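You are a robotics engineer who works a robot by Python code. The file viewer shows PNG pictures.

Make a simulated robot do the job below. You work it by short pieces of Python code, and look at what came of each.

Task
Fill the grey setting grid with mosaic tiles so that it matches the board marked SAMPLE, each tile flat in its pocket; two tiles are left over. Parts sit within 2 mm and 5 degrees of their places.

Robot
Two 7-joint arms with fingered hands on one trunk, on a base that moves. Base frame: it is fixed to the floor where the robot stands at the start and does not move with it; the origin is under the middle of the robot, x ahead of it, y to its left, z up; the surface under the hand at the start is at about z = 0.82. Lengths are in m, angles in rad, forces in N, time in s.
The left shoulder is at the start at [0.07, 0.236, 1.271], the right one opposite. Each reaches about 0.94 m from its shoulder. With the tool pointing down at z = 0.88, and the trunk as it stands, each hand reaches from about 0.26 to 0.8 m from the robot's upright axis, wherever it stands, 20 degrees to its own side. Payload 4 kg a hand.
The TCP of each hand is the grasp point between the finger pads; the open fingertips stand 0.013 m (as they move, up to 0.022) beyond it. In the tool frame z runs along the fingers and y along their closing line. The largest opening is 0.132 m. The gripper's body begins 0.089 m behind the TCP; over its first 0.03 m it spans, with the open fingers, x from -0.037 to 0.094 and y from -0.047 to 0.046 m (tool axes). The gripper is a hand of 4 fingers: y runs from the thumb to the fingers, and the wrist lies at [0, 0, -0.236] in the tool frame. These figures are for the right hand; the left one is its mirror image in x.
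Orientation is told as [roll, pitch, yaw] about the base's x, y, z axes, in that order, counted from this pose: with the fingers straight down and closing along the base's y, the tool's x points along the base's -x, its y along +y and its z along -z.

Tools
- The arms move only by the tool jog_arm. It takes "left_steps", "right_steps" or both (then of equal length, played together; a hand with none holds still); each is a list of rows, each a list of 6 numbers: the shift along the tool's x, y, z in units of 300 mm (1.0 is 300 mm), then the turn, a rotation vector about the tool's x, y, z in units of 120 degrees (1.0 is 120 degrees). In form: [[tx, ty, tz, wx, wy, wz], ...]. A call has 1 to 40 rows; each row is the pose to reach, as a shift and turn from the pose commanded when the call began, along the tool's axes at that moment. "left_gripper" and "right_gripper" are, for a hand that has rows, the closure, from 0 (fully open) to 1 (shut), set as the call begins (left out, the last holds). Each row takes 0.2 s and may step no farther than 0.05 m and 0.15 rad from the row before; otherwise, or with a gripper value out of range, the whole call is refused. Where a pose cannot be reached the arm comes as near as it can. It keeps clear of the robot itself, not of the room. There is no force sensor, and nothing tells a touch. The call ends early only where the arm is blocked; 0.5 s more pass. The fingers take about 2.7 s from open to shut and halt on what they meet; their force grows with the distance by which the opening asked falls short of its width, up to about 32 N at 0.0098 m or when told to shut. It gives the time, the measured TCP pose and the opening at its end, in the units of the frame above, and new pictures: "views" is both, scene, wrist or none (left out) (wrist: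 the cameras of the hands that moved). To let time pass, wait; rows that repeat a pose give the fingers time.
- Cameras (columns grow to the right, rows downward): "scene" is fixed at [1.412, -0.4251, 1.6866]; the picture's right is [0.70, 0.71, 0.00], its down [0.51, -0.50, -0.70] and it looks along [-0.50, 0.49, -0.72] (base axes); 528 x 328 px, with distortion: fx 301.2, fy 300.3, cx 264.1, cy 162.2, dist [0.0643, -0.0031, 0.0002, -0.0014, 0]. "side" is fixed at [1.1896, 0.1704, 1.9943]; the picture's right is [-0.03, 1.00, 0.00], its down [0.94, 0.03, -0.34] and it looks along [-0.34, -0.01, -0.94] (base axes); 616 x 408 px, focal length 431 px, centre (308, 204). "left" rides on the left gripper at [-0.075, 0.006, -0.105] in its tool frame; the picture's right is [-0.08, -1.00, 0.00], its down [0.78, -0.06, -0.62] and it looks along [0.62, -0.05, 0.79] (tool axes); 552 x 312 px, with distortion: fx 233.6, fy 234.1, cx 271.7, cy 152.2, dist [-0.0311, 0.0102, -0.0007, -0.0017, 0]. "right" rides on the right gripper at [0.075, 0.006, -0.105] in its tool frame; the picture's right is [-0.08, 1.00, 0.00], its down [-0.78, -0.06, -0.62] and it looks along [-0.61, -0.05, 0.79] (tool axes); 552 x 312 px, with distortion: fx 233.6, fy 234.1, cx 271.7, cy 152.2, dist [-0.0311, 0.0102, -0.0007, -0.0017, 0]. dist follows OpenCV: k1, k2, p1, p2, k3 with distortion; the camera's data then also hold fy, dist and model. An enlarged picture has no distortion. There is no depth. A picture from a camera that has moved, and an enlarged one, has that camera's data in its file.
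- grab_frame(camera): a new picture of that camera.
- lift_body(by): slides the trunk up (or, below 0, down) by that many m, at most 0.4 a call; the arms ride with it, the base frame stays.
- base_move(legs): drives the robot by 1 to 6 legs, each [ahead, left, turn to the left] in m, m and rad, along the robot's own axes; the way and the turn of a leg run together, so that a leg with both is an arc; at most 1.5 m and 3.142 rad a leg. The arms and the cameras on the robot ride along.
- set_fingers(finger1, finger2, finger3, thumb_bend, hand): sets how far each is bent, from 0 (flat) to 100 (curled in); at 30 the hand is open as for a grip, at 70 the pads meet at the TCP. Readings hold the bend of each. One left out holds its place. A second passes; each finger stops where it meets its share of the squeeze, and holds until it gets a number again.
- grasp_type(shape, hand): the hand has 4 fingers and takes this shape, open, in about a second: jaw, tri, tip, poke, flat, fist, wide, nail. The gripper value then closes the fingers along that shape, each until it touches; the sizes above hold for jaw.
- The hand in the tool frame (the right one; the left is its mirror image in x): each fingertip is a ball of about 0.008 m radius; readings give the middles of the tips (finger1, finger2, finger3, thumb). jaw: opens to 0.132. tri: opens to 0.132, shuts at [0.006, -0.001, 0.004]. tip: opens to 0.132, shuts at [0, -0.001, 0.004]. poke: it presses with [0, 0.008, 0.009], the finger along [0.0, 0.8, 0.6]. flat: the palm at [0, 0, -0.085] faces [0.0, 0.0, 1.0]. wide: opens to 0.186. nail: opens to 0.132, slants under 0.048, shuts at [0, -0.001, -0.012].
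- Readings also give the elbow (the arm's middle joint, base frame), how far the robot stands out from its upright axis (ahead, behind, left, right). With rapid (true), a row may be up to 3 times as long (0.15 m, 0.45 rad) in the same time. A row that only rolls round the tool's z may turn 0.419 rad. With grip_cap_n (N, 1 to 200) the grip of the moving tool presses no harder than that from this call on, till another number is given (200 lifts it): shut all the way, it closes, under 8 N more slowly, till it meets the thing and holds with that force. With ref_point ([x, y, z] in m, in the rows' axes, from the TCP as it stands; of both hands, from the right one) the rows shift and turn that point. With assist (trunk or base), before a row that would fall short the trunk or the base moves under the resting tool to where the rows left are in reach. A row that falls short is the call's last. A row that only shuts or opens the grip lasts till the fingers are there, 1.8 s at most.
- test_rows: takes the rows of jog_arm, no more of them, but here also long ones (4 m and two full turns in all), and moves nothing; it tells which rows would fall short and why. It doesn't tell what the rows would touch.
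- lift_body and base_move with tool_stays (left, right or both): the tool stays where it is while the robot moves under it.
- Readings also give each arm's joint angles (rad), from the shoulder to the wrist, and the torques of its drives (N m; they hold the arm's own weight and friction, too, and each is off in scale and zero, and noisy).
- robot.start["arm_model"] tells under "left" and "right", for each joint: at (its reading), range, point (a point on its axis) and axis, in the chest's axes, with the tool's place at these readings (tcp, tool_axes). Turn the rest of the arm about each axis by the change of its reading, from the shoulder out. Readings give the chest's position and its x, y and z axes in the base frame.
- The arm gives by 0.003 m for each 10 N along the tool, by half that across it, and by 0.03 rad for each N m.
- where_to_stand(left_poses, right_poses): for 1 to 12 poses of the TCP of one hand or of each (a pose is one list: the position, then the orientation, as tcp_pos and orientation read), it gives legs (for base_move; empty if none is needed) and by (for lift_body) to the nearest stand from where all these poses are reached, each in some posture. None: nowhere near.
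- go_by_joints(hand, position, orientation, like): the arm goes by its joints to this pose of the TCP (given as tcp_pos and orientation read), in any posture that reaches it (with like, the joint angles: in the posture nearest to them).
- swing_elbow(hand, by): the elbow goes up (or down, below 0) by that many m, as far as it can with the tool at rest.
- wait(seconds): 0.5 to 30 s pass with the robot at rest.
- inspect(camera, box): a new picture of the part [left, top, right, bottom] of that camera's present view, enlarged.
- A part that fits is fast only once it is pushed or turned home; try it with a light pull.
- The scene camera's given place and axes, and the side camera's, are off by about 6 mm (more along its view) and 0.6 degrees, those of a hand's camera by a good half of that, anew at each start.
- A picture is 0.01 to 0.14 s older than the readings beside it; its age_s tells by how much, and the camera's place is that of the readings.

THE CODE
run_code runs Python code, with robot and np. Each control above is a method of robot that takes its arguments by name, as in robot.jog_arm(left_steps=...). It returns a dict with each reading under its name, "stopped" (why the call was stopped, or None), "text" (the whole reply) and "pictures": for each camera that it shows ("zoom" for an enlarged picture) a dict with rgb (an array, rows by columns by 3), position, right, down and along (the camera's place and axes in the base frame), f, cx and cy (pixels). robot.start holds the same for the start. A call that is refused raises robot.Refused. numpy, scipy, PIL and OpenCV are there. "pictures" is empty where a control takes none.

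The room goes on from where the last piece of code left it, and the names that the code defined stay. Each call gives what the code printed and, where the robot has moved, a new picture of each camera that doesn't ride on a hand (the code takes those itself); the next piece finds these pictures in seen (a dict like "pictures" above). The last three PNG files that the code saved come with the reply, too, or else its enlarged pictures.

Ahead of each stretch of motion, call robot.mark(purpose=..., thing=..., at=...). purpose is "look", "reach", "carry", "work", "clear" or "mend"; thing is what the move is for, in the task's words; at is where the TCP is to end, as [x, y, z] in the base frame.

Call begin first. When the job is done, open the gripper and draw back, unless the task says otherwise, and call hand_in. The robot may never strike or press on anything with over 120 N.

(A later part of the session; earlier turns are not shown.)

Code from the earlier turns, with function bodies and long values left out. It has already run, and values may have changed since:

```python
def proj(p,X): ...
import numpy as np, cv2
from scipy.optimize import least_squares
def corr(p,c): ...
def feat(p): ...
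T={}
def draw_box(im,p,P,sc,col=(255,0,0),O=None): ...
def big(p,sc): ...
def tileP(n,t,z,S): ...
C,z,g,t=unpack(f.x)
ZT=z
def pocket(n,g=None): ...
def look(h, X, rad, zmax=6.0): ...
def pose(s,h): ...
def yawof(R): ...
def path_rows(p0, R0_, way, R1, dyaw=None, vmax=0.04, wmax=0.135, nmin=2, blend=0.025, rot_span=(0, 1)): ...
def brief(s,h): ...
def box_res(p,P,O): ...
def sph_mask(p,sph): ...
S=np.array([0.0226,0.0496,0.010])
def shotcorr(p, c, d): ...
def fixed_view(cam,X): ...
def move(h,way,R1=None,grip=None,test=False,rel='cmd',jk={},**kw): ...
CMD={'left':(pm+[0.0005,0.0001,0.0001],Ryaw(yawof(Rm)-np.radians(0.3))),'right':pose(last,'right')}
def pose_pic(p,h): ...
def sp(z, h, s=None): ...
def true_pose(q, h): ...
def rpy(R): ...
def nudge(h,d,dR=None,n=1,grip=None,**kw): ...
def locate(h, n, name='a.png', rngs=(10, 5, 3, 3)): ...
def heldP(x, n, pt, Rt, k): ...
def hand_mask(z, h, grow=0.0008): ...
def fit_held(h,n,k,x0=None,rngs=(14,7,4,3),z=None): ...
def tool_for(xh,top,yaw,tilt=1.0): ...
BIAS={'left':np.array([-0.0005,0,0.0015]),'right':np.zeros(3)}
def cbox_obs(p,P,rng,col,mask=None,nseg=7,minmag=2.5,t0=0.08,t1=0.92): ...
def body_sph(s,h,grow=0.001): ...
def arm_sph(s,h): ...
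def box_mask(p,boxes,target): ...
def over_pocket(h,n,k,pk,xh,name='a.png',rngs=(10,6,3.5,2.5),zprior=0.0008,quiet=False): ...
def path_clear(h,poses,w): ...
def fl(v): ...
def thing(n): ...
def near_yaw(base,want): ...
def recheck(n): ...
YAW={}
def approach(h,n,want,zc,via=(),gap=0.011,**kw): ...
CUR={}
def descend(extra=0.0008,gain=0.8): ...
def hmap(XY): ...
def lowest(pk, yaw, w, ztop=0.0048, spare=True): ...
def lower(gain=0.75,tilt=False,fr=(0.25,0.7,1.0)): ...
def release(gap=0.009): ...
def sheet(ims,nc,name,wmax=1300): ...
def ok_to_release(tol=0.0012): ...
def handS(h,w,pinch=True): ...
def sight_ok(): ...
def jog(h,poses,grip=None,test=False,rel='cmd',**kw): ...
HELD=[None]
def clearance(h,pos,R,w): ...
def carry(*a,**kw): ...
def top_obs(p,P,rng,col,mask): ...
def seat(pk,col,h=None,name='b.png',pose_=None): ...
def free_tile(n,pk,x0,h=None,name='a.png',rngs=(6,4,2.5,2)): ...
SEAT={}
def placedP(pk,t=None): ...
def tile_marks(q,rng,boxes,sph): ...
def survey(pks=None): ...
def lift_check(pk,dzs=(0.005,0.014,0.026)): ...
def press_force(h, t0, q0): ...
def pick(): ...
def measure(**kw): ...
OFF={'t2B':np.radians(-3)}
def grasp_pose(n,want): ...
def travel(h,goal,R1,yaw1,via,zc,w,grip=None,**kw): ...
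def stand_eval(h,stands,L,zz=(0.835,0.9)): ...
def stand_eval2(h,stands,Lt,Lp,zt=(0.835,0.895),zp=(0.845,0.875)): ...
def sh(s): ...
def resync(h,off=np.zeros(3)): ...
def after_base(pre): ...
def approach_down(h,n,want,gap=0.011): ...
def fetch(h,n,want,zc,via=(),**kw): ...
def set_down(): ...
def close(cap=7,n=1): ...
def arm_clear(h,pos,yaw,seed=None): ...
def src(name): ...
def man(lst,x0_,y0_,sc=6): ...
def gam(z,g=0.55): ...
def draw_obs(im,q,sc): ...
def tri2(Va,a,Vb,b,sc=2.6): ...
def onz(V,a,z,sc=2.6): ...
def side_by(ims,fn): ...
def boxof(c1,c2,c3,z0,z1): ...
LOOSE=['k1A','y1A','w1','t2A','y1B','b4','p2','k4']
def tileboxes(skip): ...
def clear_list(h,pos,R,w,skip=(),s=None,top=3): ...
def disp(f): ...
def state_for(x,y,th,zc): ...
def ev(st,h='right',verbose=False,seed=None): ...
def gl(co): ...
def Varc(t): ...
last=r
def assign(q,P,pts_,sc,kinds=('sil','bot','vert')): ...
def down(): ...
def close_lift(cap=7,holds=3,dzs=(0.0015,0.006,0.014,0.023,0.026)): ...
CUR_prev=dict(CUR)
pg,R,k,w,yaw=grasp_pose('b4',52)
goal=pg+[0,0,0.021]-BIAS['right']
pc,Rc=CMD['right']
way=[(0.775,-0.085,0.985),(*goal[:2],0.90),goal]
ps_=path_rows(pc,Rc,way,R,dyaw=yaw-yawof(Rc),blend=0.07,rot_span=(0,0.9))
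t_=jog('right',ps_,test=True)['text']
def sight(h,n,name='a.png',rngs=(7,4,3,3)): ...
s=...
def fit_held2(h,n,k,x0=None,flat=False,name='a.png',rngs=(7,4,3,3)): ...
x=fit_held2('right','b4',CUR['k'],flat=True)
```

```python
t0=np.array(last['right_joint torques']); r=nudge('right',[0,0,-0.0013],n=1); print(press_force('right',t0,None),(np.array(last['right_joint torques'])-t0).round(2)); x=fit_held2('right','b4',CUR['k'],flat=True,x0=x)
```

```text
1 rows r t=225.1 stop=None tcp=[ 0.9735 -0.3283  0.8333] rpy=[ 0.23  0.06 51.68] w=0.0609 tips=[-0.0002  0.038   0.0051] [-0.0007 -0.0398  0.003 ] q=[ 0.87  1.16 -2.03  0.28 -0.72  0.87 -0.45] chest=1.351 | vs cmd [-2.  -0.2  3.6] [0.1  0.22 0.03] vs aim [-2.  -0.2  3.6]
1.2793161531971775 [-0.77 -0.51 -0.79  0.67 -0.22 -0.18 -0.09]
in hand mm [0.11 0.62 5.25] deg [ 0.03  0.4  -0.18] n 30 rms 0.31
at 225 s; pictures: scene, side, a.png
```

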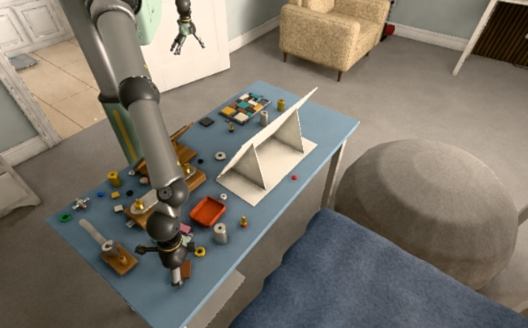

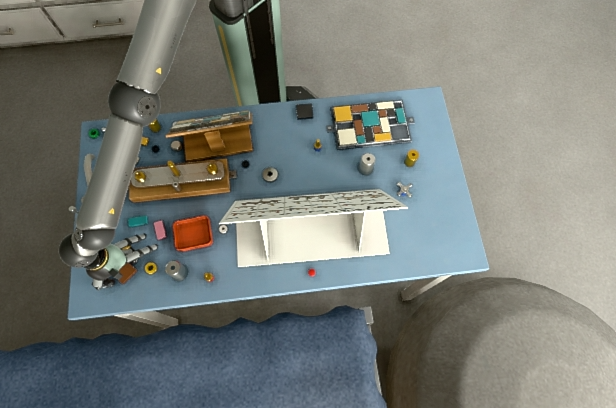

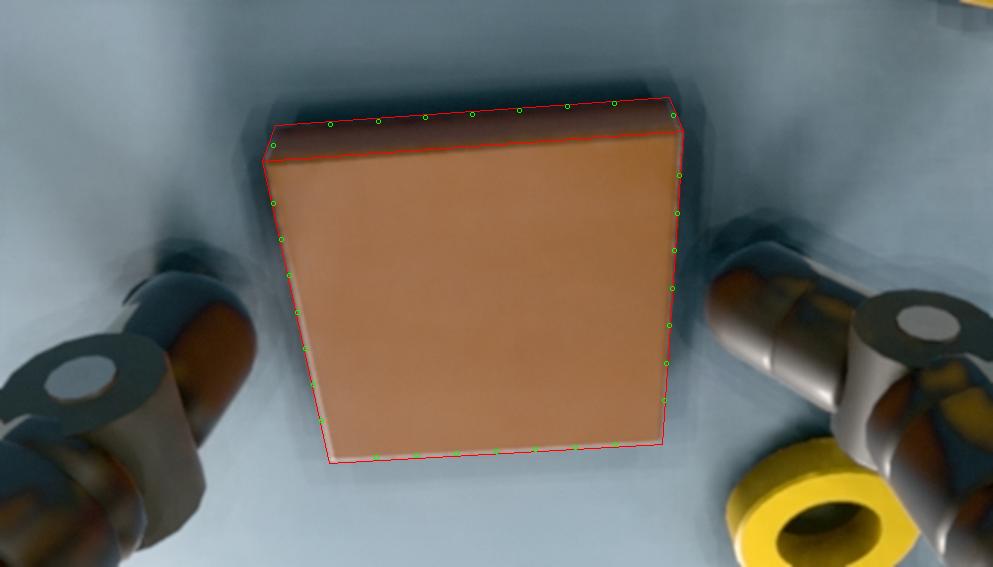

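```python
robot.mark(purpose='carry',thing=thing('b4'),at=fl(pocket('brown4')+[0,0,0.018]))
r=close_lift(holds=5); xh=fit_held2('right','b4',CUR['k'],x0=np.r_[0,-0.001,0.0053,0,0,0]); CUR['xh0']=xh
for via in ([(0.775,-0.085,0.985),(0.665,0.12,0.98)],[(0.775,-0.085,0.975),(0.69,0.09,0.96)]):
    ps_=carry('brown4',98.8,0.90,via=via,xh=xh,dry=True,zc2=0.895,blend=0.07)
    print([('%.0f %s'%(c[0]*1000,c[1])) for c in [clearance('right',p_,R_,0.05) for p_,R_ in ps_]])
```

```text
10 rows r t=228.2 stop=None tcp=[ 0.9748 -0.3281  0.8566] rpy=[ 0.23  0.06 51.8 ] w=0.0455 tips=[0.0001 0.0307 0.0048] [ 0.     -0.0323  0.0041] q=[ 0.97  1.22 -1.95  0.35 -0.9   0.75 -0.61] chest=1.350 | vs cmd [-0.7 -0.   0.9] [0.1  0.22 0.15] vs aim [-0.7 -0.   0.9]
  bend [26.0, 56.0, 26.0, 57.0]
in hand mm [-0.85  0.47  6.41] deg [ 0.01 -0.25 -0.24] n 22 rms 0.16
lowest [3.2 1.2] release at 3.8
plan 30 rows; clearance 0.023 steel; every row is in reach right fingertips at the last pose, as now bent (base frame): [[0.444, 0.401, 0.856], [0.487, 0.43, 0.854], [0.437, 0.446, 0.855], [0.549, 0.44, 0.855]]
['28 ringY', '49 ringY', '60 steelR', '62 tray', '68 tray', '59 post4', '57 post4', '63 post4', '73 post3b', '68 sample', '55 sample', '45 instr', '36 sample', '28 sample', '26 sample', '42 sample', '68 sample', '93 cart', '82 cart', '70 cart', '66 cart', '65 steel', '39 steel', '25 steel', '26 steel', '48 steel', '43 brass', '31 brass', '27 brass', '25 brass']
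lowest [3.2 1.2] release at 3.8
plan 30 rows; clearance 0.014 steel; every row is in reach right fingertips at the last pose, as now bent (base frame): [[0.444, 0.401, 0.856], [0.487, 0.43, 0.854], [0.437, 0.446, 0.855], [0.549, 0.44, 0.855]]
['28 ringY', '49 ringY', '60 ringY', '60 tray', '65 tray', '56 post4', '53 post4', '58 post4', '67 post3b', '61 post3b', '53 sample', '39 instr', '31 sample', '21 sample', '21 sample', '43 sample', '68 sample', '71 cart', '63 cart', '52 cart', '51 cart', '56 steel', '28 steel', '15 steel', '19 steel', '46 steel', '42 brass', '31 brass', '27 brass', '25 brass']
at 228 s; pictures: scene, side, a.png
```

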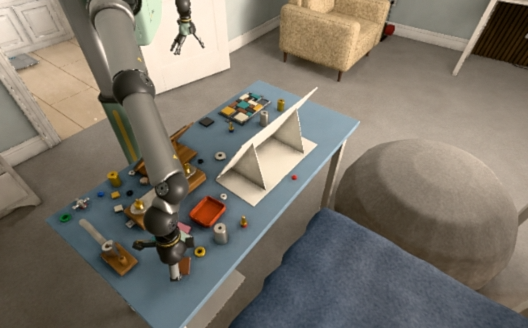

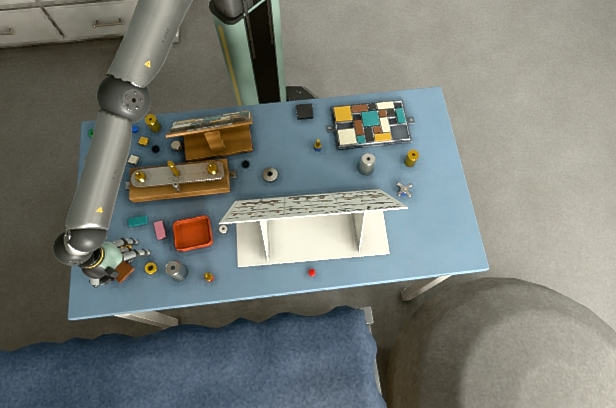

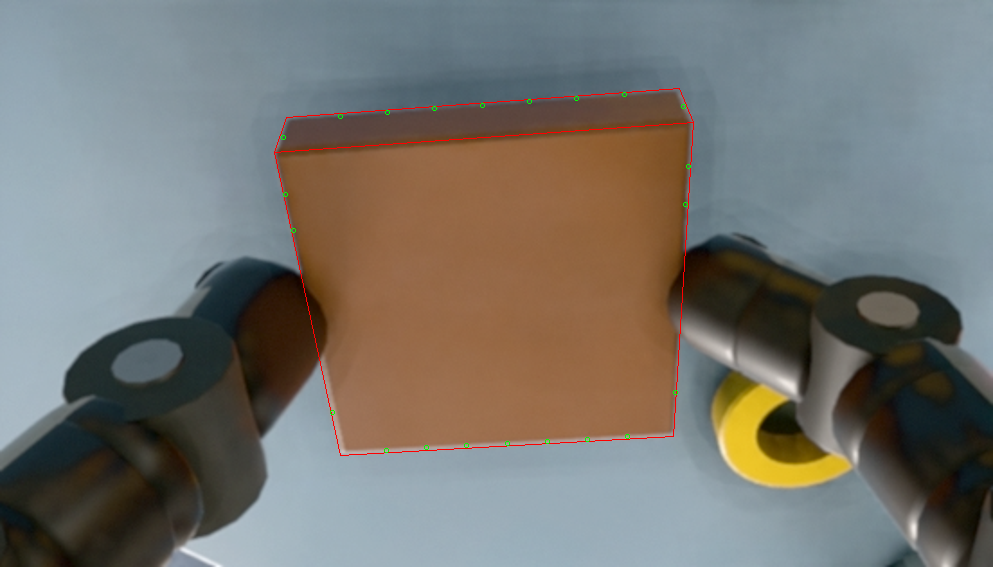

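```python
print(HELD if len(str(HELD))<3000 else len(HELD))
print(CUR_prev.get('xh0'))
xh2=fit_held2('right','b4',CUR['k'],x0=xh)
pt,Rt=pose(last,'right'); ims=[]
for c_ in('side','scene'):
    q=fixed_view(c_,pt); i3=big(gam(q,0.8),4); draw_box(i3,q,heldP(xh,'b4',pt,Rt,CUR['k'])[0],4); u,v=proj(q,pt)[0]*4; ims.append(i3.crop((u-441,v-350,u+441,v+350)))
sheet(ims,2,'b.png')
```

```text
[None]
[ 0.0008 -0.0021  0.0055 -0.0198  0.0111 -0.0371]
in hand mm [-0.88  0.47  6.48] deg [ 0.03 -0.3  -0.24] n 22 rms 0.15
at 228 s; pictures: a.png, b.png
```

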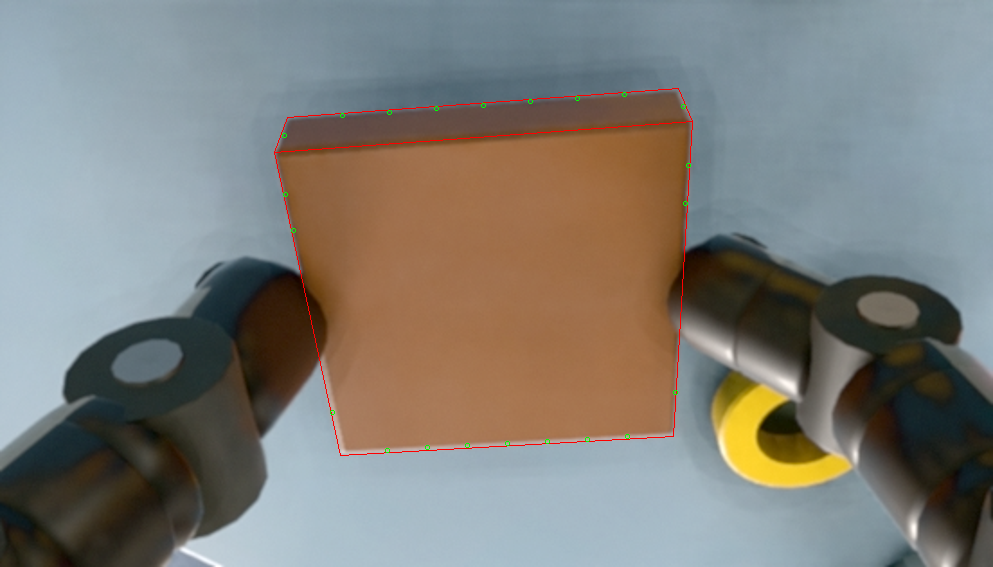

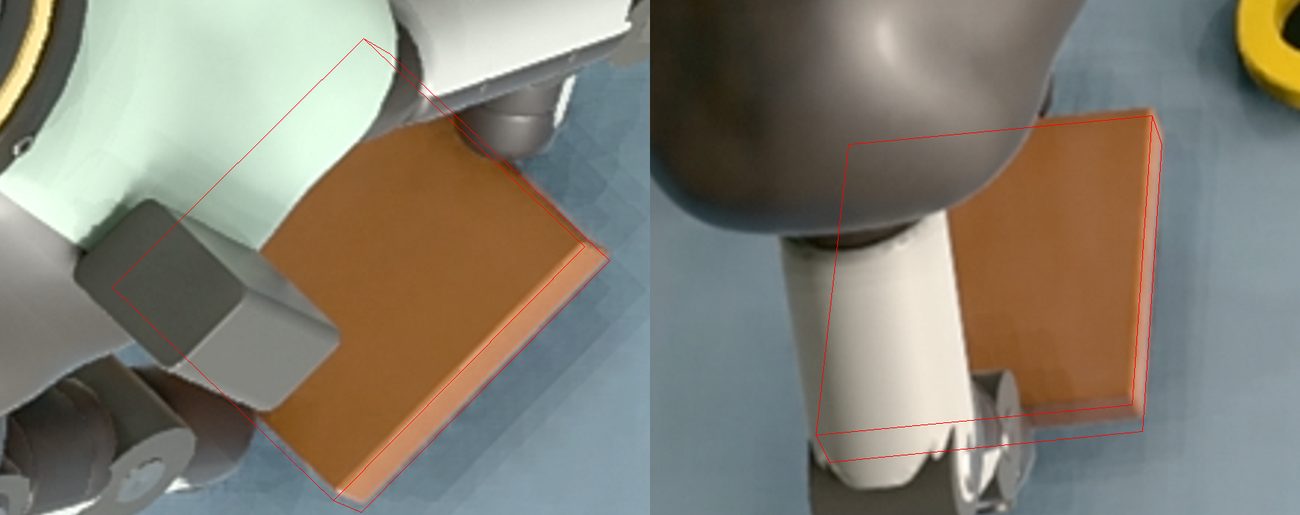

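```python
r=robot.wait(seconds=1.5); last=r; print(brief(r,'right')); xh3=fit_held2('right','b4',CUR['k'],x0=xh)
```

```text
r t=229.7 stop=None tcp=[ 0.9747 -0.328   0.8566] rpy=[ 0.34  0.06 51.8 ] w=0.0455 tips=[0.0001 0.0307 0.0048] [ 0.     -0.0323  0.0041] q=[ 0.97  1.22 -1.95  0.35 -0.9   0.75 -0.61] chest=1.350
in hand mm [-0.9   0.46  6.5 ] deg [ 0.06 -0.36 -0.24] n 22 rms 0.16
at 230 s; pictures: scene, side, a.png
```

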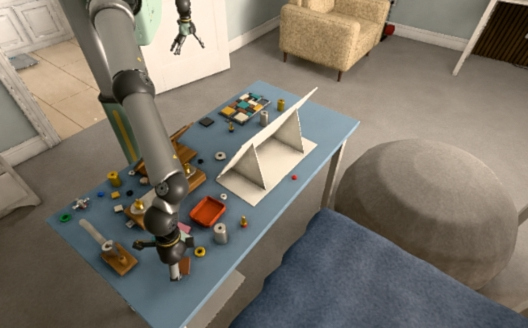

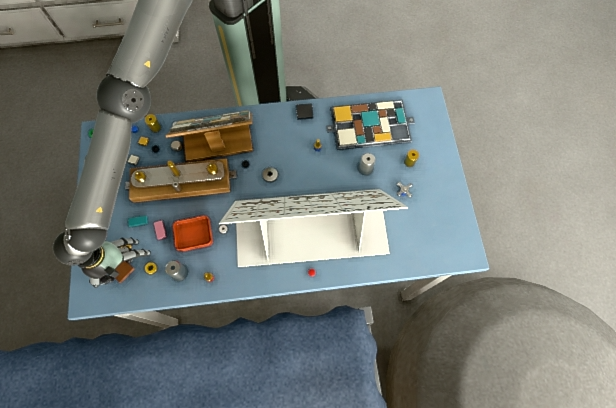

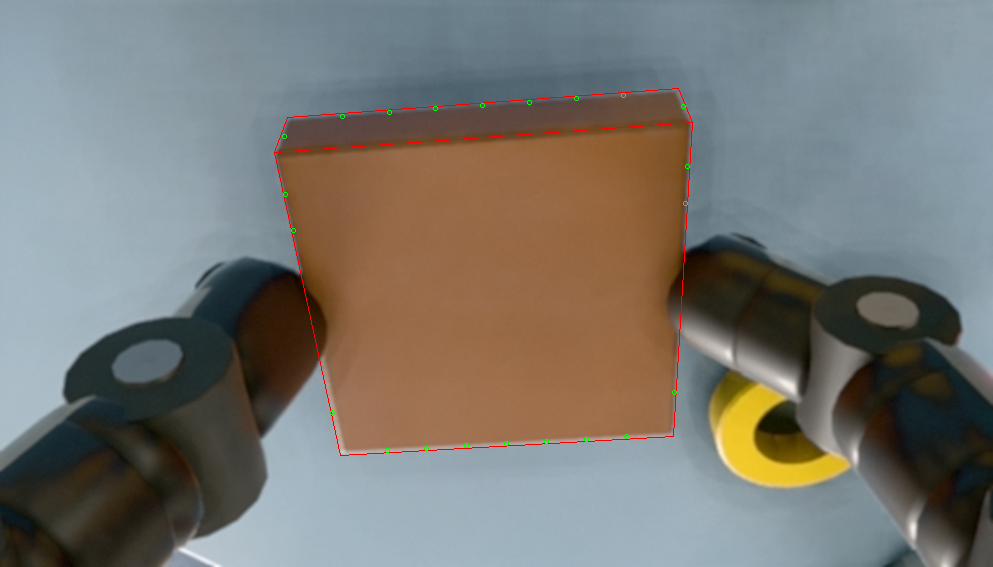

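```python
xh=xh3.copy(); xh[0]=-0.0004; xh[2]=0.0058; CUR['xh0']=xh
BIAS['right']=np.array([-0.001,-0.001,0.005])
carry('brown4',98.8,0.90,via=[(0.775,-0.085,0.985),(0.665,0.12,0.98)],xh=xh,zc2=0.895,blend=0.07,minclear=0.012)
```

```text
lowest [3.2 1.2] release at 3.8
plan 30 rows; clearance 0.023 steel; every row is in reach right fingertips at the last pose, as now bent (base frame): [[0.443, 0.402, 0.853], [0.486, 0.432, 0.851], [0.436, 0.447, 0.852], [0.548, 0.441, 0.852]]
30 rows r t=236.2 stop=None tcp=[0.5133 0.4375 0.856 ] rpy=[ 0.11 -0.34 98.72] w=0.0453 tips=[0.0001 0.0307 0.0048] [-0.0004 -0.0313  0.0035] q=[ 1.42  0.02 -1.96  1.21 -1.14 -0.01  0.33] chest=1.352 | vs cmd [-5.6  0.9  4.9] [0.32 0.17 0.11] vs aim [-5.6  0.9  4.9]
held [-0.71  0.16  7.25] [-0.3 -0.1  0. ] obs [(22, 0.5), (2, 0.1), (11, 0.5), (18, 0.4), (56, 0.4)] true-cmd [-4.  -0.7  6. ] true-read [ 1.6 -1.6  1.1]
  bottom vs pocket (grid axes) mm [-2.61  1.16  8.37] yaw -0.14 tilt [ 0.3 -0.4]
at 236 s; pictures: scene, side, a.png
```

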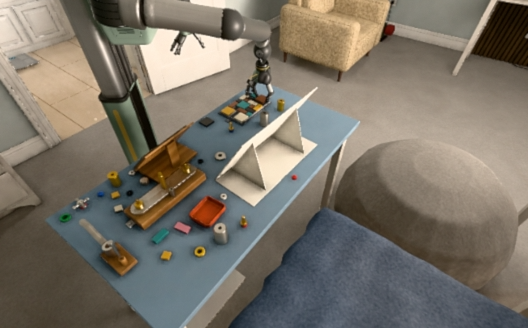

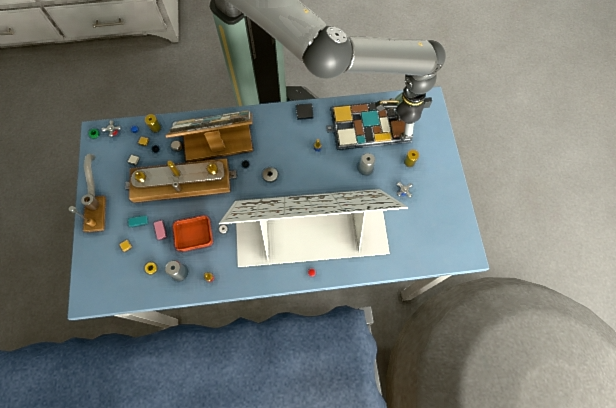

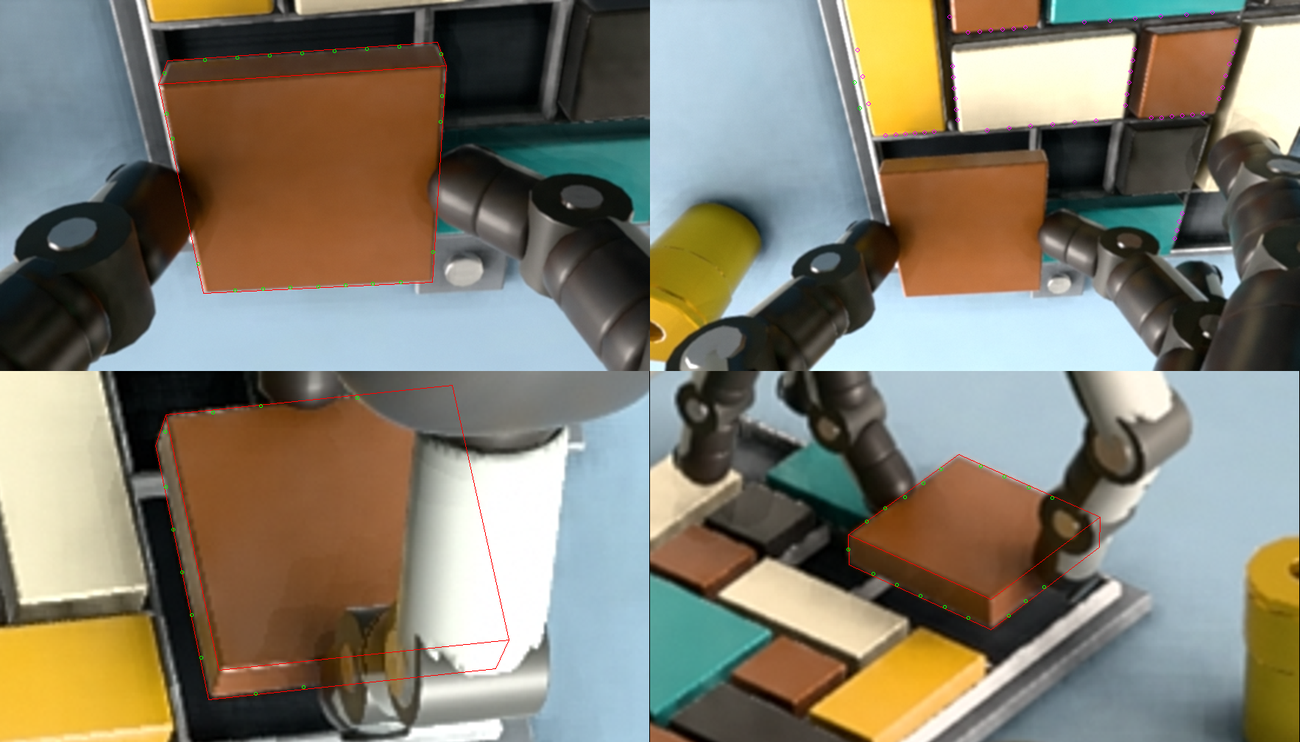

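```python
set_down()
```

```text
3 rows r t=237.7 stop=None tcp=[0.5174 0.4357 0.8489] rpy=[ 0.17 -0.4  98.66] w=0.0453 tips=[0.0001 0.0307 0.0048] [-0.0004 -0.0313  0.0035] q=[ 1.41  0.02 -1.97  1.2  -1.13 -0.01  0.32] chest=1.352 | vs cmd [-3.4 -0.3  4.3] [ 0.37  0.23 -0.09] vs aim [-3.4 -0.3  4.3]
held [-0.69 -0.02  7.27] [-0.9 -0.3 -0.3] obs [(22, 0.4), (3, 0.1), (11, 0.4), (13, 0.5), (54, 0.4)] true-cmd [-3.1 -1.4  6.3] true-read [ 0.3 -1.2  2. ]
  bottom vs pocket (grid axes) mm [ 0.04 -0.65  2.13] yaw 0.24 tilt [ 0.9 -0.5]
1 rows r t=239.5 stop=None tcp=[0.5179 0.4355 0.8491] rpy=[ 0.17 -0.4  98.66] w=0.0620 tips=[-0.0008  0.0414  0.0044] [ 0.0004 -0.0377  0.0024] q=[ 1.41  0.03 -1.97  1.2  -1.13 -0.01  0.32] chest=1.352 | vs cmd [-2.9 -0.5  4.5] [ 0.37  0.23 -0.09] vs aim [-2.9 -0.5  4.5]
seat brown4 flat fit mm [ 0.12 -0.24] yaw -0.1 res 0.27 | free z -0.59 tilt [-0.7  0.9] res 0.13 [6, 9, 19]
at 240 s; pictures: scene, side, a.png, b.png
```

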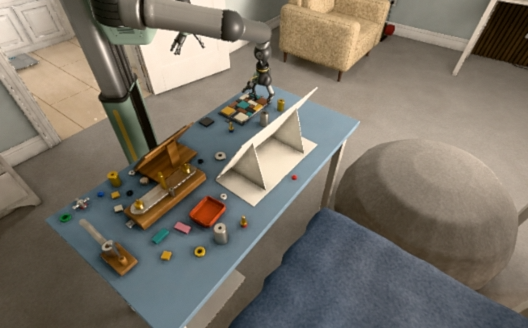

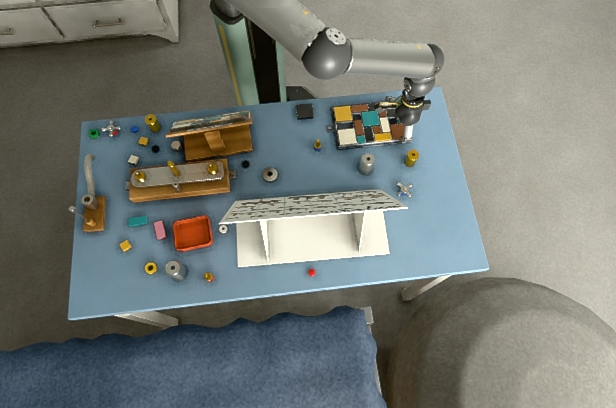

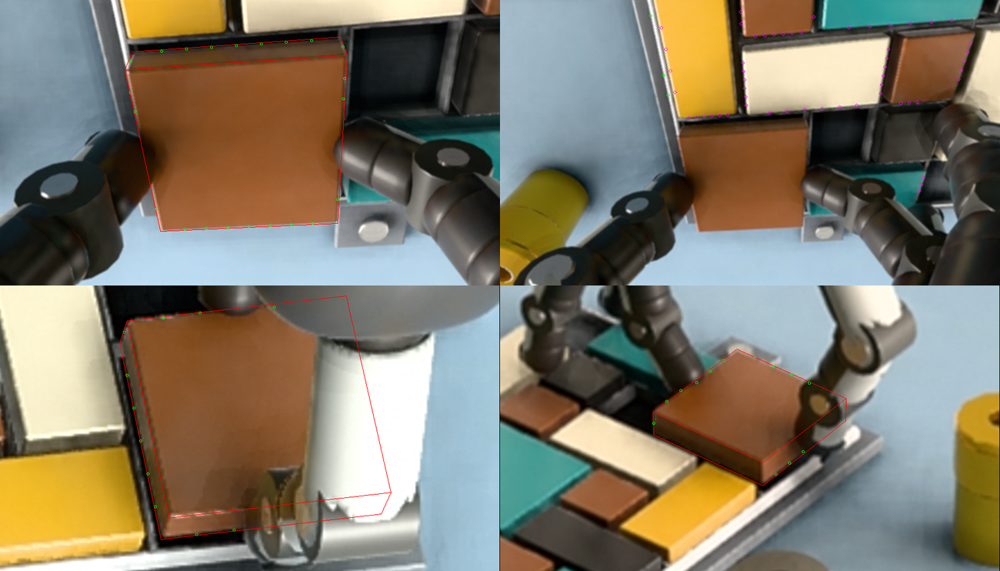

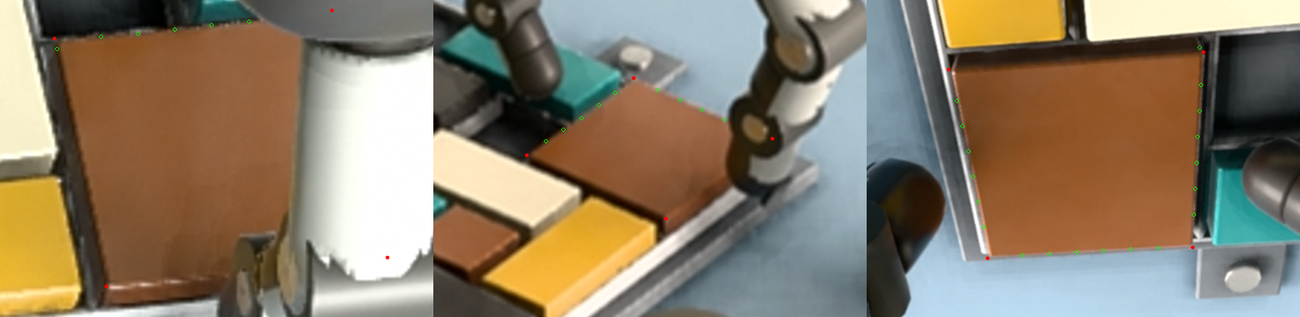

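```python
SEAT['brown4']=np.array([0.0001,-0.0002,0]); LOOSE=[m for m in LOOSE if m not in('k1A','b4')]
def hand_open(h,w):
    s=handS(h,w)[:44].copy(); m=(s[:,2]>0.009); s[m,2]=0.0055; s[m,3]=0.0095
    return np.r_[s,[[sx,0.096,-0.0065,0.009] for sx in(0.023,-0.023)]]
for n_,ys in (('y1B',(36,-54,126)),('t2A',(-78,12,192)),('w1',(75,165,255)),('y1A',(-12,78))):
    for y_ in ys:
        best=[]
        for o_ in (-6,-3,0,3,6):
            OFF[n_]=np.radians(o_); pg,R,k,w,yaw=grasp_pose(n_,y_); best.append((o_,clear_list('right',pg,R,w+0.011,skip=(n_,),s=hand_open('right',w+0.011),top=2)))
        OFF[n_]=0; print(n_,y_,[(o_,[' '.join(c.split(' [')[0].split()) for c in cl_]) for o_,cl_ in best])
```

```text
y1B 36 [(-6, ['2 tile p2', '17 tile t2A']), (-3, ['2 tile p2', '14 tile t2A']), (0, ['2 tile p2', '12 tile t2A']), (3, ['2 tile p2', '9 tile t2A']), (6, ['2 tile p2', '6 tile t2A'])]
y1B -54 [(-6, ['1 ringY', '23 tile t2A']), (-3, ['0 ringY', '25 tile t2A']), (0, ['0 ringY', '26 tile t2A']), (3, ['0 ringY', '27 tile t2A']), (6, ['0 ringY', '29 tile t2A'])]
y1B 126 [(-6, ['-1 stand', '12 spindle']), (-3, ['-2 stand', '7 spindle']), (0, ['-3 stand', '2 spindle']), (3, ['-3 stand', '-2 spindle']), (6, ['-5 spindle', '-3 stand'])]
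t2A -78 [(-6, ['9 tile y1B', '13 deck']), (-3, ['12 tile y1B', '13 deck']), (0, ['13 deck', '15 tile y1B']), (3, ['13 deck', '16 ringY']), (6, ['14 deck', '18 ringY'])]
t2A 12 [(-6, ['-7 tray', '1 tile p2']), (-3, ['-8 tray', '2 tile p2']), (0, ['-10 tray', '5 tile p2']), (3, ['-11 tray', '7 tile p2']), (6, ['-6 tray', '9 tile p2'])]
t2A 192 [(-6, ['-3 stand', '1 tile p2']), (-3, ['-3 stand', '3 tile p2']), (0, ['-3 stand', '0 spindle']), (3, ['-3 stand', '-2 spindle']), (6, ['-3 stand', '-2 spindle'])]
w1 75 [(-6, ['2 brassR', '8 deck']), (-3, ['-2 brassR', '7 deck']), (0, ['-5 brassR', '4 cap']), (3, ['-8 brassR', '2 cap']), (6, ['-8 brassR', '1 deck'])]
w1 165 [(-6, ['-3 crossR', '11 deck']), (-3, ['2 crossR', '8 spout3']), (0, ['3 spout3', '7 crossR']), (3, ['-2 spout3', '13 crossR']), (6, ['-7 spout3', '12 spout25'])]
w1 255 [(-6, ['7 tabR', '8 deck']), (-3, ['6 tabR', '7 deck']), (0, ['5 deck', '5 tabR']), (3, ['3 deck', '5 tabR']), (6, ['-2 deck', '3 plate'])]
y1A -12 [(-6, ['-12 dome2', '-4 dome']), (-3, ['-10 dome2', '-4 dome']), (0, ['-7 dome2', '-4 dome']), (3, ['-5 sample', '-2 dome2']), (6, ['-7 sample', '-0 dome'])]
y1A 78 [(-6, ['-10 brassR', '14 tile w1']), (-3, ['-9 brassR', '13 tile w1']), (0, ['-8 brassR', '14 tile w1']), (3, ['-6 brassR', '14 tile w1']), (6, ['-4 brassR', '14 tile w1'])]
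at 240 s; pictures: none, as the robot has not moved
```

```python
BIAS['right']=np.array([-0.002,0.001,0.002]); OFF['y1B']=0
kw=dict(via=[(0.665,0.12,0.98),(0.775,-0.085,0.985)],zc2=0.90,blend=0.07)
ps_=approach('right','y1B',36,0.905,dry=True,**kw)
cl=[clearance('right',p_,R_,0.06 if i<4 else 0.034) for i,(p_,R_) in enumerate(ps_)]; print([('%.0f %s'%(c[0]*1000,c[1])) for c in cl])
if min(c[0] for c in cl)>0.012: approach('right','y1B',36,0.905,minclear=0.012,**kw)
```

```text
plan 27 rows; clearance 0.026 spindle; every row is in reach right fingertips at the last pose, as now bent (base frame): [[0.824, -0.267, 0.867], [0.878, -0.303, 0.85], [0.864, -0.243, 0.863], [0.925, -0.367, 0.851]]
['21 brass', '27 brass', '41 brass', '44 steel', '33 steel', '36 steel', '56 steel', '72 cart', '72 cart', '84 cart', '93 cart', '76 sample', '48 sample', '33 sample', '36 sample', '47 sample', '57 sample', '67 post3b', '65 post3b', '58 post4', '42 post4', '42 post4', '54 post4', '55 tray', '36 spindle', '28 spindle', '26 spindle']
plan 27 rows; clearance 0.026 spindle; every row is in reach right fingertips at the last pose, as now bent (base frame): [[0.824, -0.267, 0.867], [0.878, -0.303, 0.85], [0.864, -0.243, 0.863], [0.925, -0.367, 0.851]]
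27 rows r t=245.9 stop=None tcp=[ 0.9039 -0.3385  0.856 ] rpy=[ 0.34 -0.17 36.04] w=0.0341 tips=[0.0002 0.0251 0.0055] [-0.0007 -0.0259  0.0037] q=[ 1.24  1.6  -2.08  1.03 -0.81  0.4  -0.2 ] chest=1.350 | vs cmd [-0.7 -2.8  3. ] [0.38 0.06 0.19] vs aim [-0.7 -2.8  3. ]
sight y1B 32 rms 0.38 true-read [ 0.5  1.4 -0.4] true-cmd [-0.2 -1.4  2.6] to go [ -1.8   2.4 -21.6] yaw -0.3
at 246 s; pictures: scene, side, a.png
```

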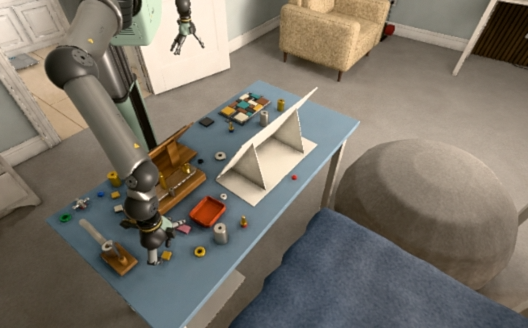

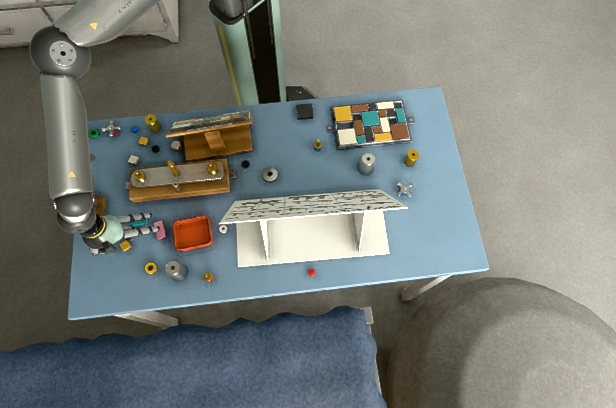

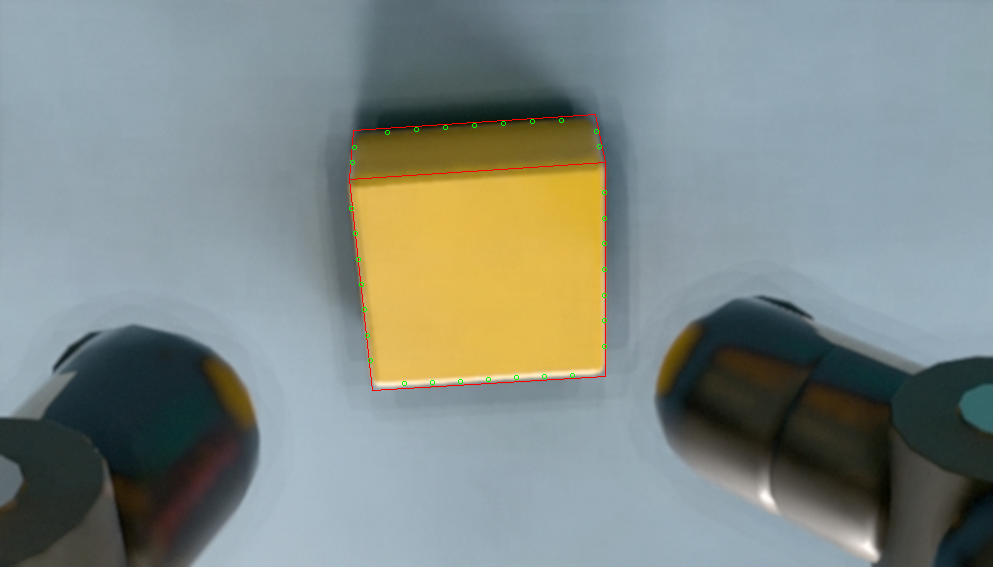

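```python
F,ht=down(); x=fit_held2('right','y1B',CUR['k'],flat=True)
```

```text
4 rows r t=246.9 stop=None tcp=[ 0.9008 -0.3348  0.834 ] rpy=[ 0.17 -0.11 35.52] w=0.0341 tips=[0.0002 0.0251 0.0055] [-0.0007 -0.0259  0.0037] q=[ 1.18  1.56 -2.13  1.02 -0.7   0.43 -0.11] chest=1.349 | vs cmd [-2.5 -0.8  3.4] [ 0.21  0.01 -0.07] vs aim [-2.5 -0.8  3.4]
  height over table 14.5 dtorque [-1.35 -0.04 -3.05  0.4   0.07  0.16  0.02]
  press ~13.3 N
in hand mm [-0.01 -1.79  5.62] deg [-0.03  0.11 -0.34] n 32 rms 0.42
at 247 s; pictures: scene, side, a.png
```

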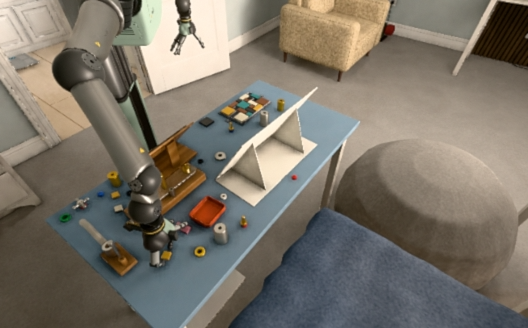

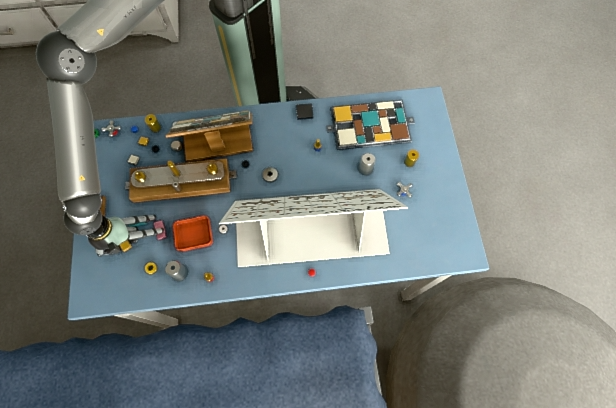

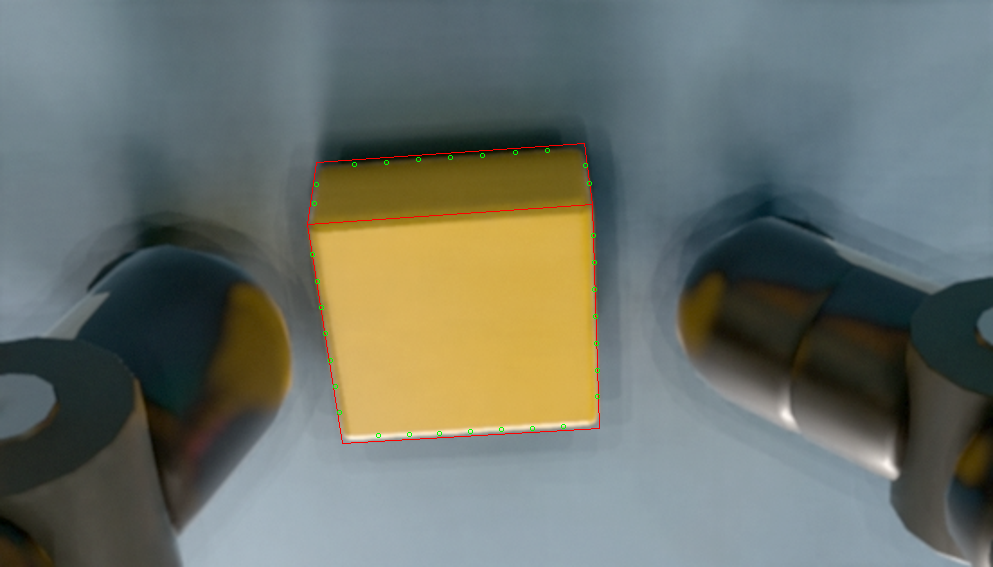

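```python
robot.mark(purpose='carry',thing=thing('y1B'),at=fl(pocket('yellow1f')+[0,0,0.018]))
r=close_lift(holds=4); xh=fit_held2('right','y1B',CUR['k'],x0=np.r_[0,-0.0015,0.0055,0,0,0],name='c.png'); CUR['xh0']=xh
for y_ in (8.8,98.8): print(y_,np.round(np.array(lowest('yellow1f',np.radians(y_),CUR['w']))*1000,1))
BIAS['right']=np.array([-0.003,-0.001,0.006])
kw=dict(via=[(0.775,-0.085,0.985),(0.665,0.12,0.975)],xh=xh,zc2=0.895,blend=0.07)
ps_=carry('yellow1f',8.8,0.905,dry=True,**kw); cl=[clearance('right',p_,R_,0.023) for p_,R_ in ps_]; print([('%.0f %s'%(c[0]*1000,c[1])) for c in cl])
if min(c[0] for c in cl)>0.014 and abs(last['right_width']-0.020)<0.002 and xh[2]<0.0068: carry('yellow1f',8.8,0.905,minclear=0.012,**kw)
```

```text
9 rows r t=249.2 stop=None tcp=[ 0.9028 -0.3348  0.8591] rpy=[ 0.34  0.   35.7 ] w=0.0191 tips=[0.0003 0.0147 0.0047] [ 0.     -0.0202  0.0034] q=[ 1.24  1.62 -2.04  1.06 -0.84  0.38 -0.2 ] chest=1.349 | vs cmd [-0.5 -0.8  2.5] [0.28 0.2  0.1 ] vs aim [-0.5 -0.8  2.5]
  bend [15.0, 66.0, 17.0, 63.0]
in hand mm [-0.97 -2.04  6.71] deg [-1.68  0.39  0.55] n 18 rms 0.43
8.8 [ 4.  -8.8]
98.8 [ 4.  -8.8]
lowest [ 4.  -8.8] release at 4.6
plan 29 rows; clearance 0.031 spindle; every row is in reach right fingertips at the last pose, as now bent (base frame): [[0.442, 0.503, 0.858], [0.476, 0.434, 0.852], [0.487, 0.509, 0.858], [0.482, 0.399, 0.854]]
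['33 spindle', '49 spindle', '59 tray', '58 post4', '55 post4', '61 post4', '52 instr', '44 instr', '46 instr', '58 instr', '65 instr', '67 instr', '78 instr', '89 instr', '94 sample', '95 sample', '90 cart', '85 cart', '72 cart', '58 steel', '53 steel', '60 steel', '67 steel', '73 steel', '76 brass', '89 brass', '102 brass', '98 brass', '96 brass']
lowest [ 4.  -8.8] release at 4.6
plan 29 rows; clearance 0.031 spindle; every row is in reach right fingertips at the last pose, as now bent (base frame): [[0.442, 0.503, 0.858], [0.476, 0.434, 0.852], [0.487, 0.509, 0.858], [0.482, 0.399, 0.854]]
29 rows r t=256.3 stop=None tcp=[0.4789 0.419  0.8559] rpy=[ 0.17 -0.29  9.34] w=0.0199 tips=[0.0003 0.0147 0.0047] [ 0.     -0.0202  0.0034] q=[ 1.42  0.03 -1.94  1.34 -1.16 -0.07  2.  ] chest=1.350 | vs cmd [-2.3 -0.3  4.1] [ 0.22 -0.25 -0.06] vs aim [-2.3 -0.3  4.1]
held [-0.96 -1.51  6.48] [-4.2  2.5 -0.9] obs [(20, 0.3), (4, 0.8), (15, 0.7), (6, 0.6), (79, 0.3)] true-cmd [-2.8 -0.6  5.6] true-read [-0.5 -0.4  1.6]
  bottom vs pocket (grid axes) mm [-0.18  1.63  9.48] yaw 1.54 tilt [ 3.1 -3.9]
at 256 s; pictures: scene, side, c.png, a.png
```

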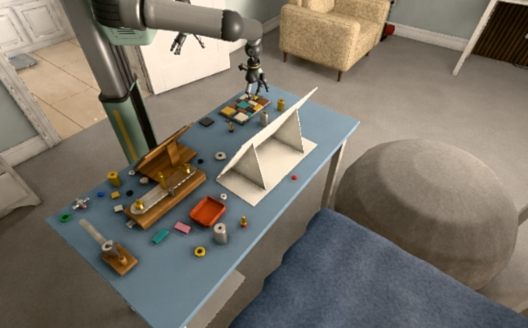

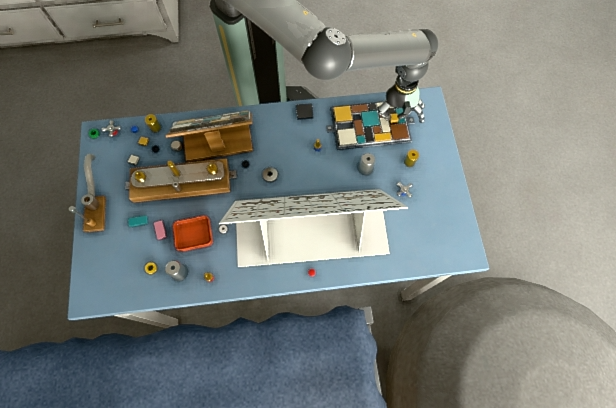

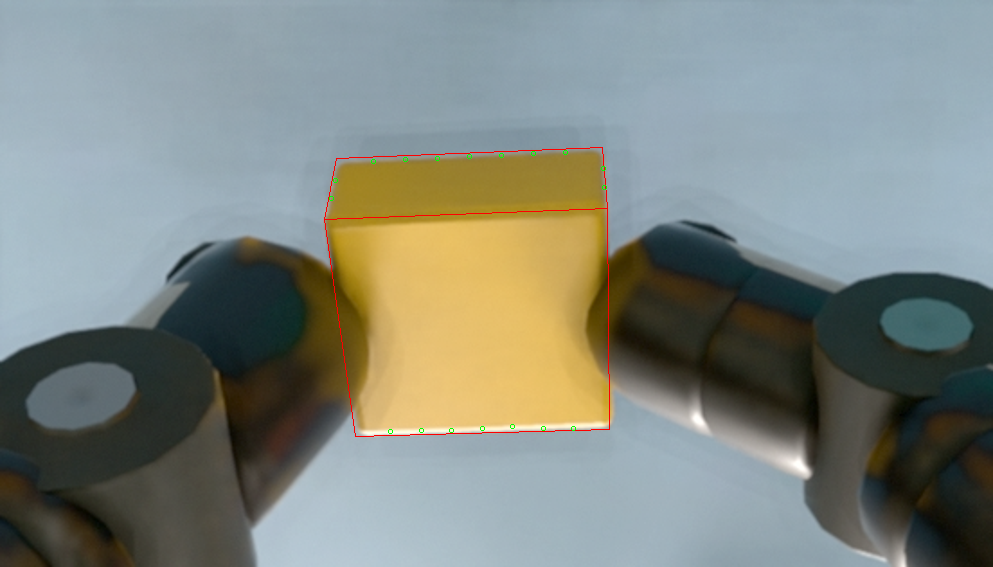

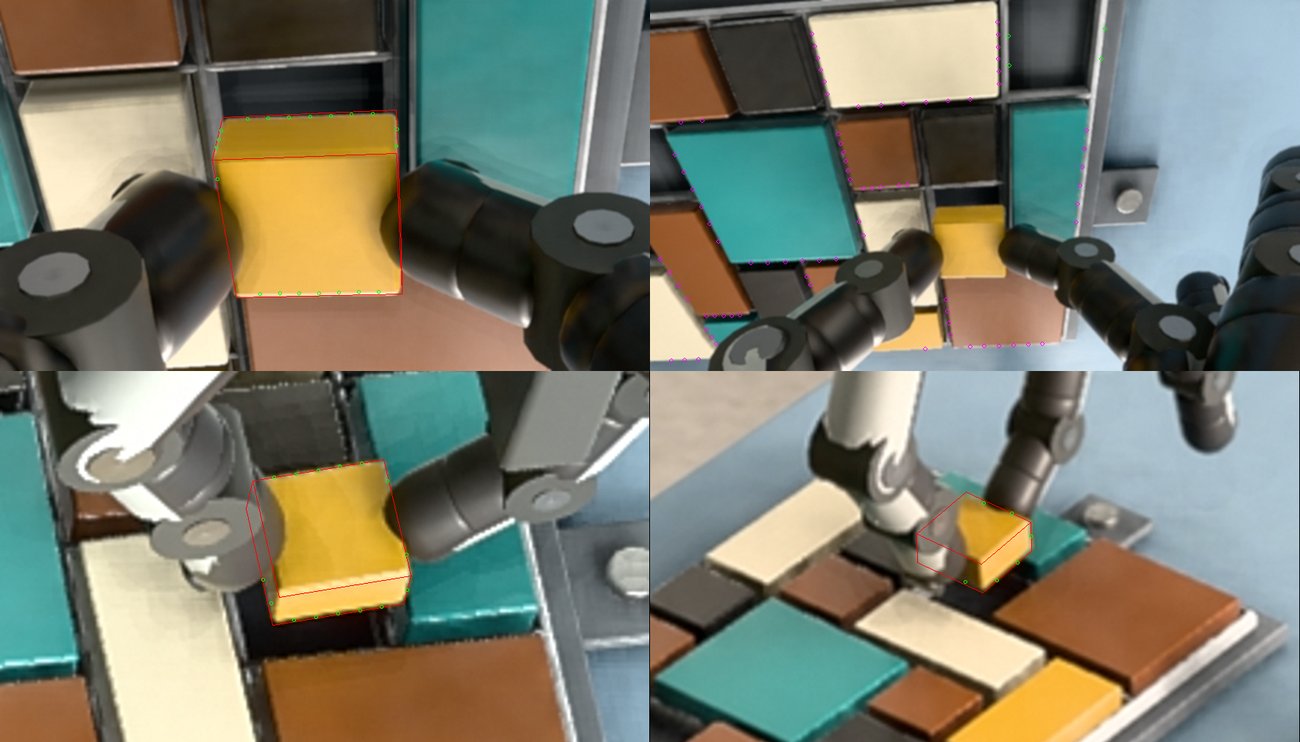

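```python
set_down()
```

```text
3 rows r t=257.2 stop=None tcp=[0.4798 0.4179 0.8501] rpy=[ 0.23 -0.17  7.91] w=0.0199 tips=[0.0003 0.0147 0.0047] [ 0.     -0.0202  0.0034] q=[ 1.4   0.03 -1.95  1.33 -1.16 -0.08  2.02] chest=1.350 | vs cmd [-1.9  0.3  4.5] [ 0.25 -0.14  0.05] vs aim [-1.9  0.3  4.5]
held [-0.87 -1.54  6.31] [-4.6  2.9 -1.1] obs [(20, 0.2), (4, 0.4), (14, 0.8), (6, 1.1), (76, 0.3)] true-cmd [-2.7  0.   5.3] true-read [-0.8 -0.3  0.8]
  bottom vs pocket (grid axes) mm [0.12 0.49 3.12] yaw 0.29 tilt [ 3.5 -4.3]
1 rows r t=258.5 stop=None tcp=[0.4799 0.4178 0.8502] rpy=[ 0.23 -0.17  7.91] w=0.0330 tips=[-0.0008  0.0241  0.0047] [-0.0001 -0.0252  0.0032] q=[ 1.4   0.03 -1.95  1.33 -1.16 -0.08  2.02] chest=1.350 | vs cmd [-1.8  0.2  4.6] [ 0.25 -0.14  0.05] vs aim [-1.8  0.2  4.6]
seat yellow1f flat fit mm [-0.64  0.65] yaw 0.8 res 0.32 | free z -0.18 tilt [-0.2  5.6] res 0.24 [11, 4, 20]
at 259 s; pictures: scene, side, a.png, b.png
```

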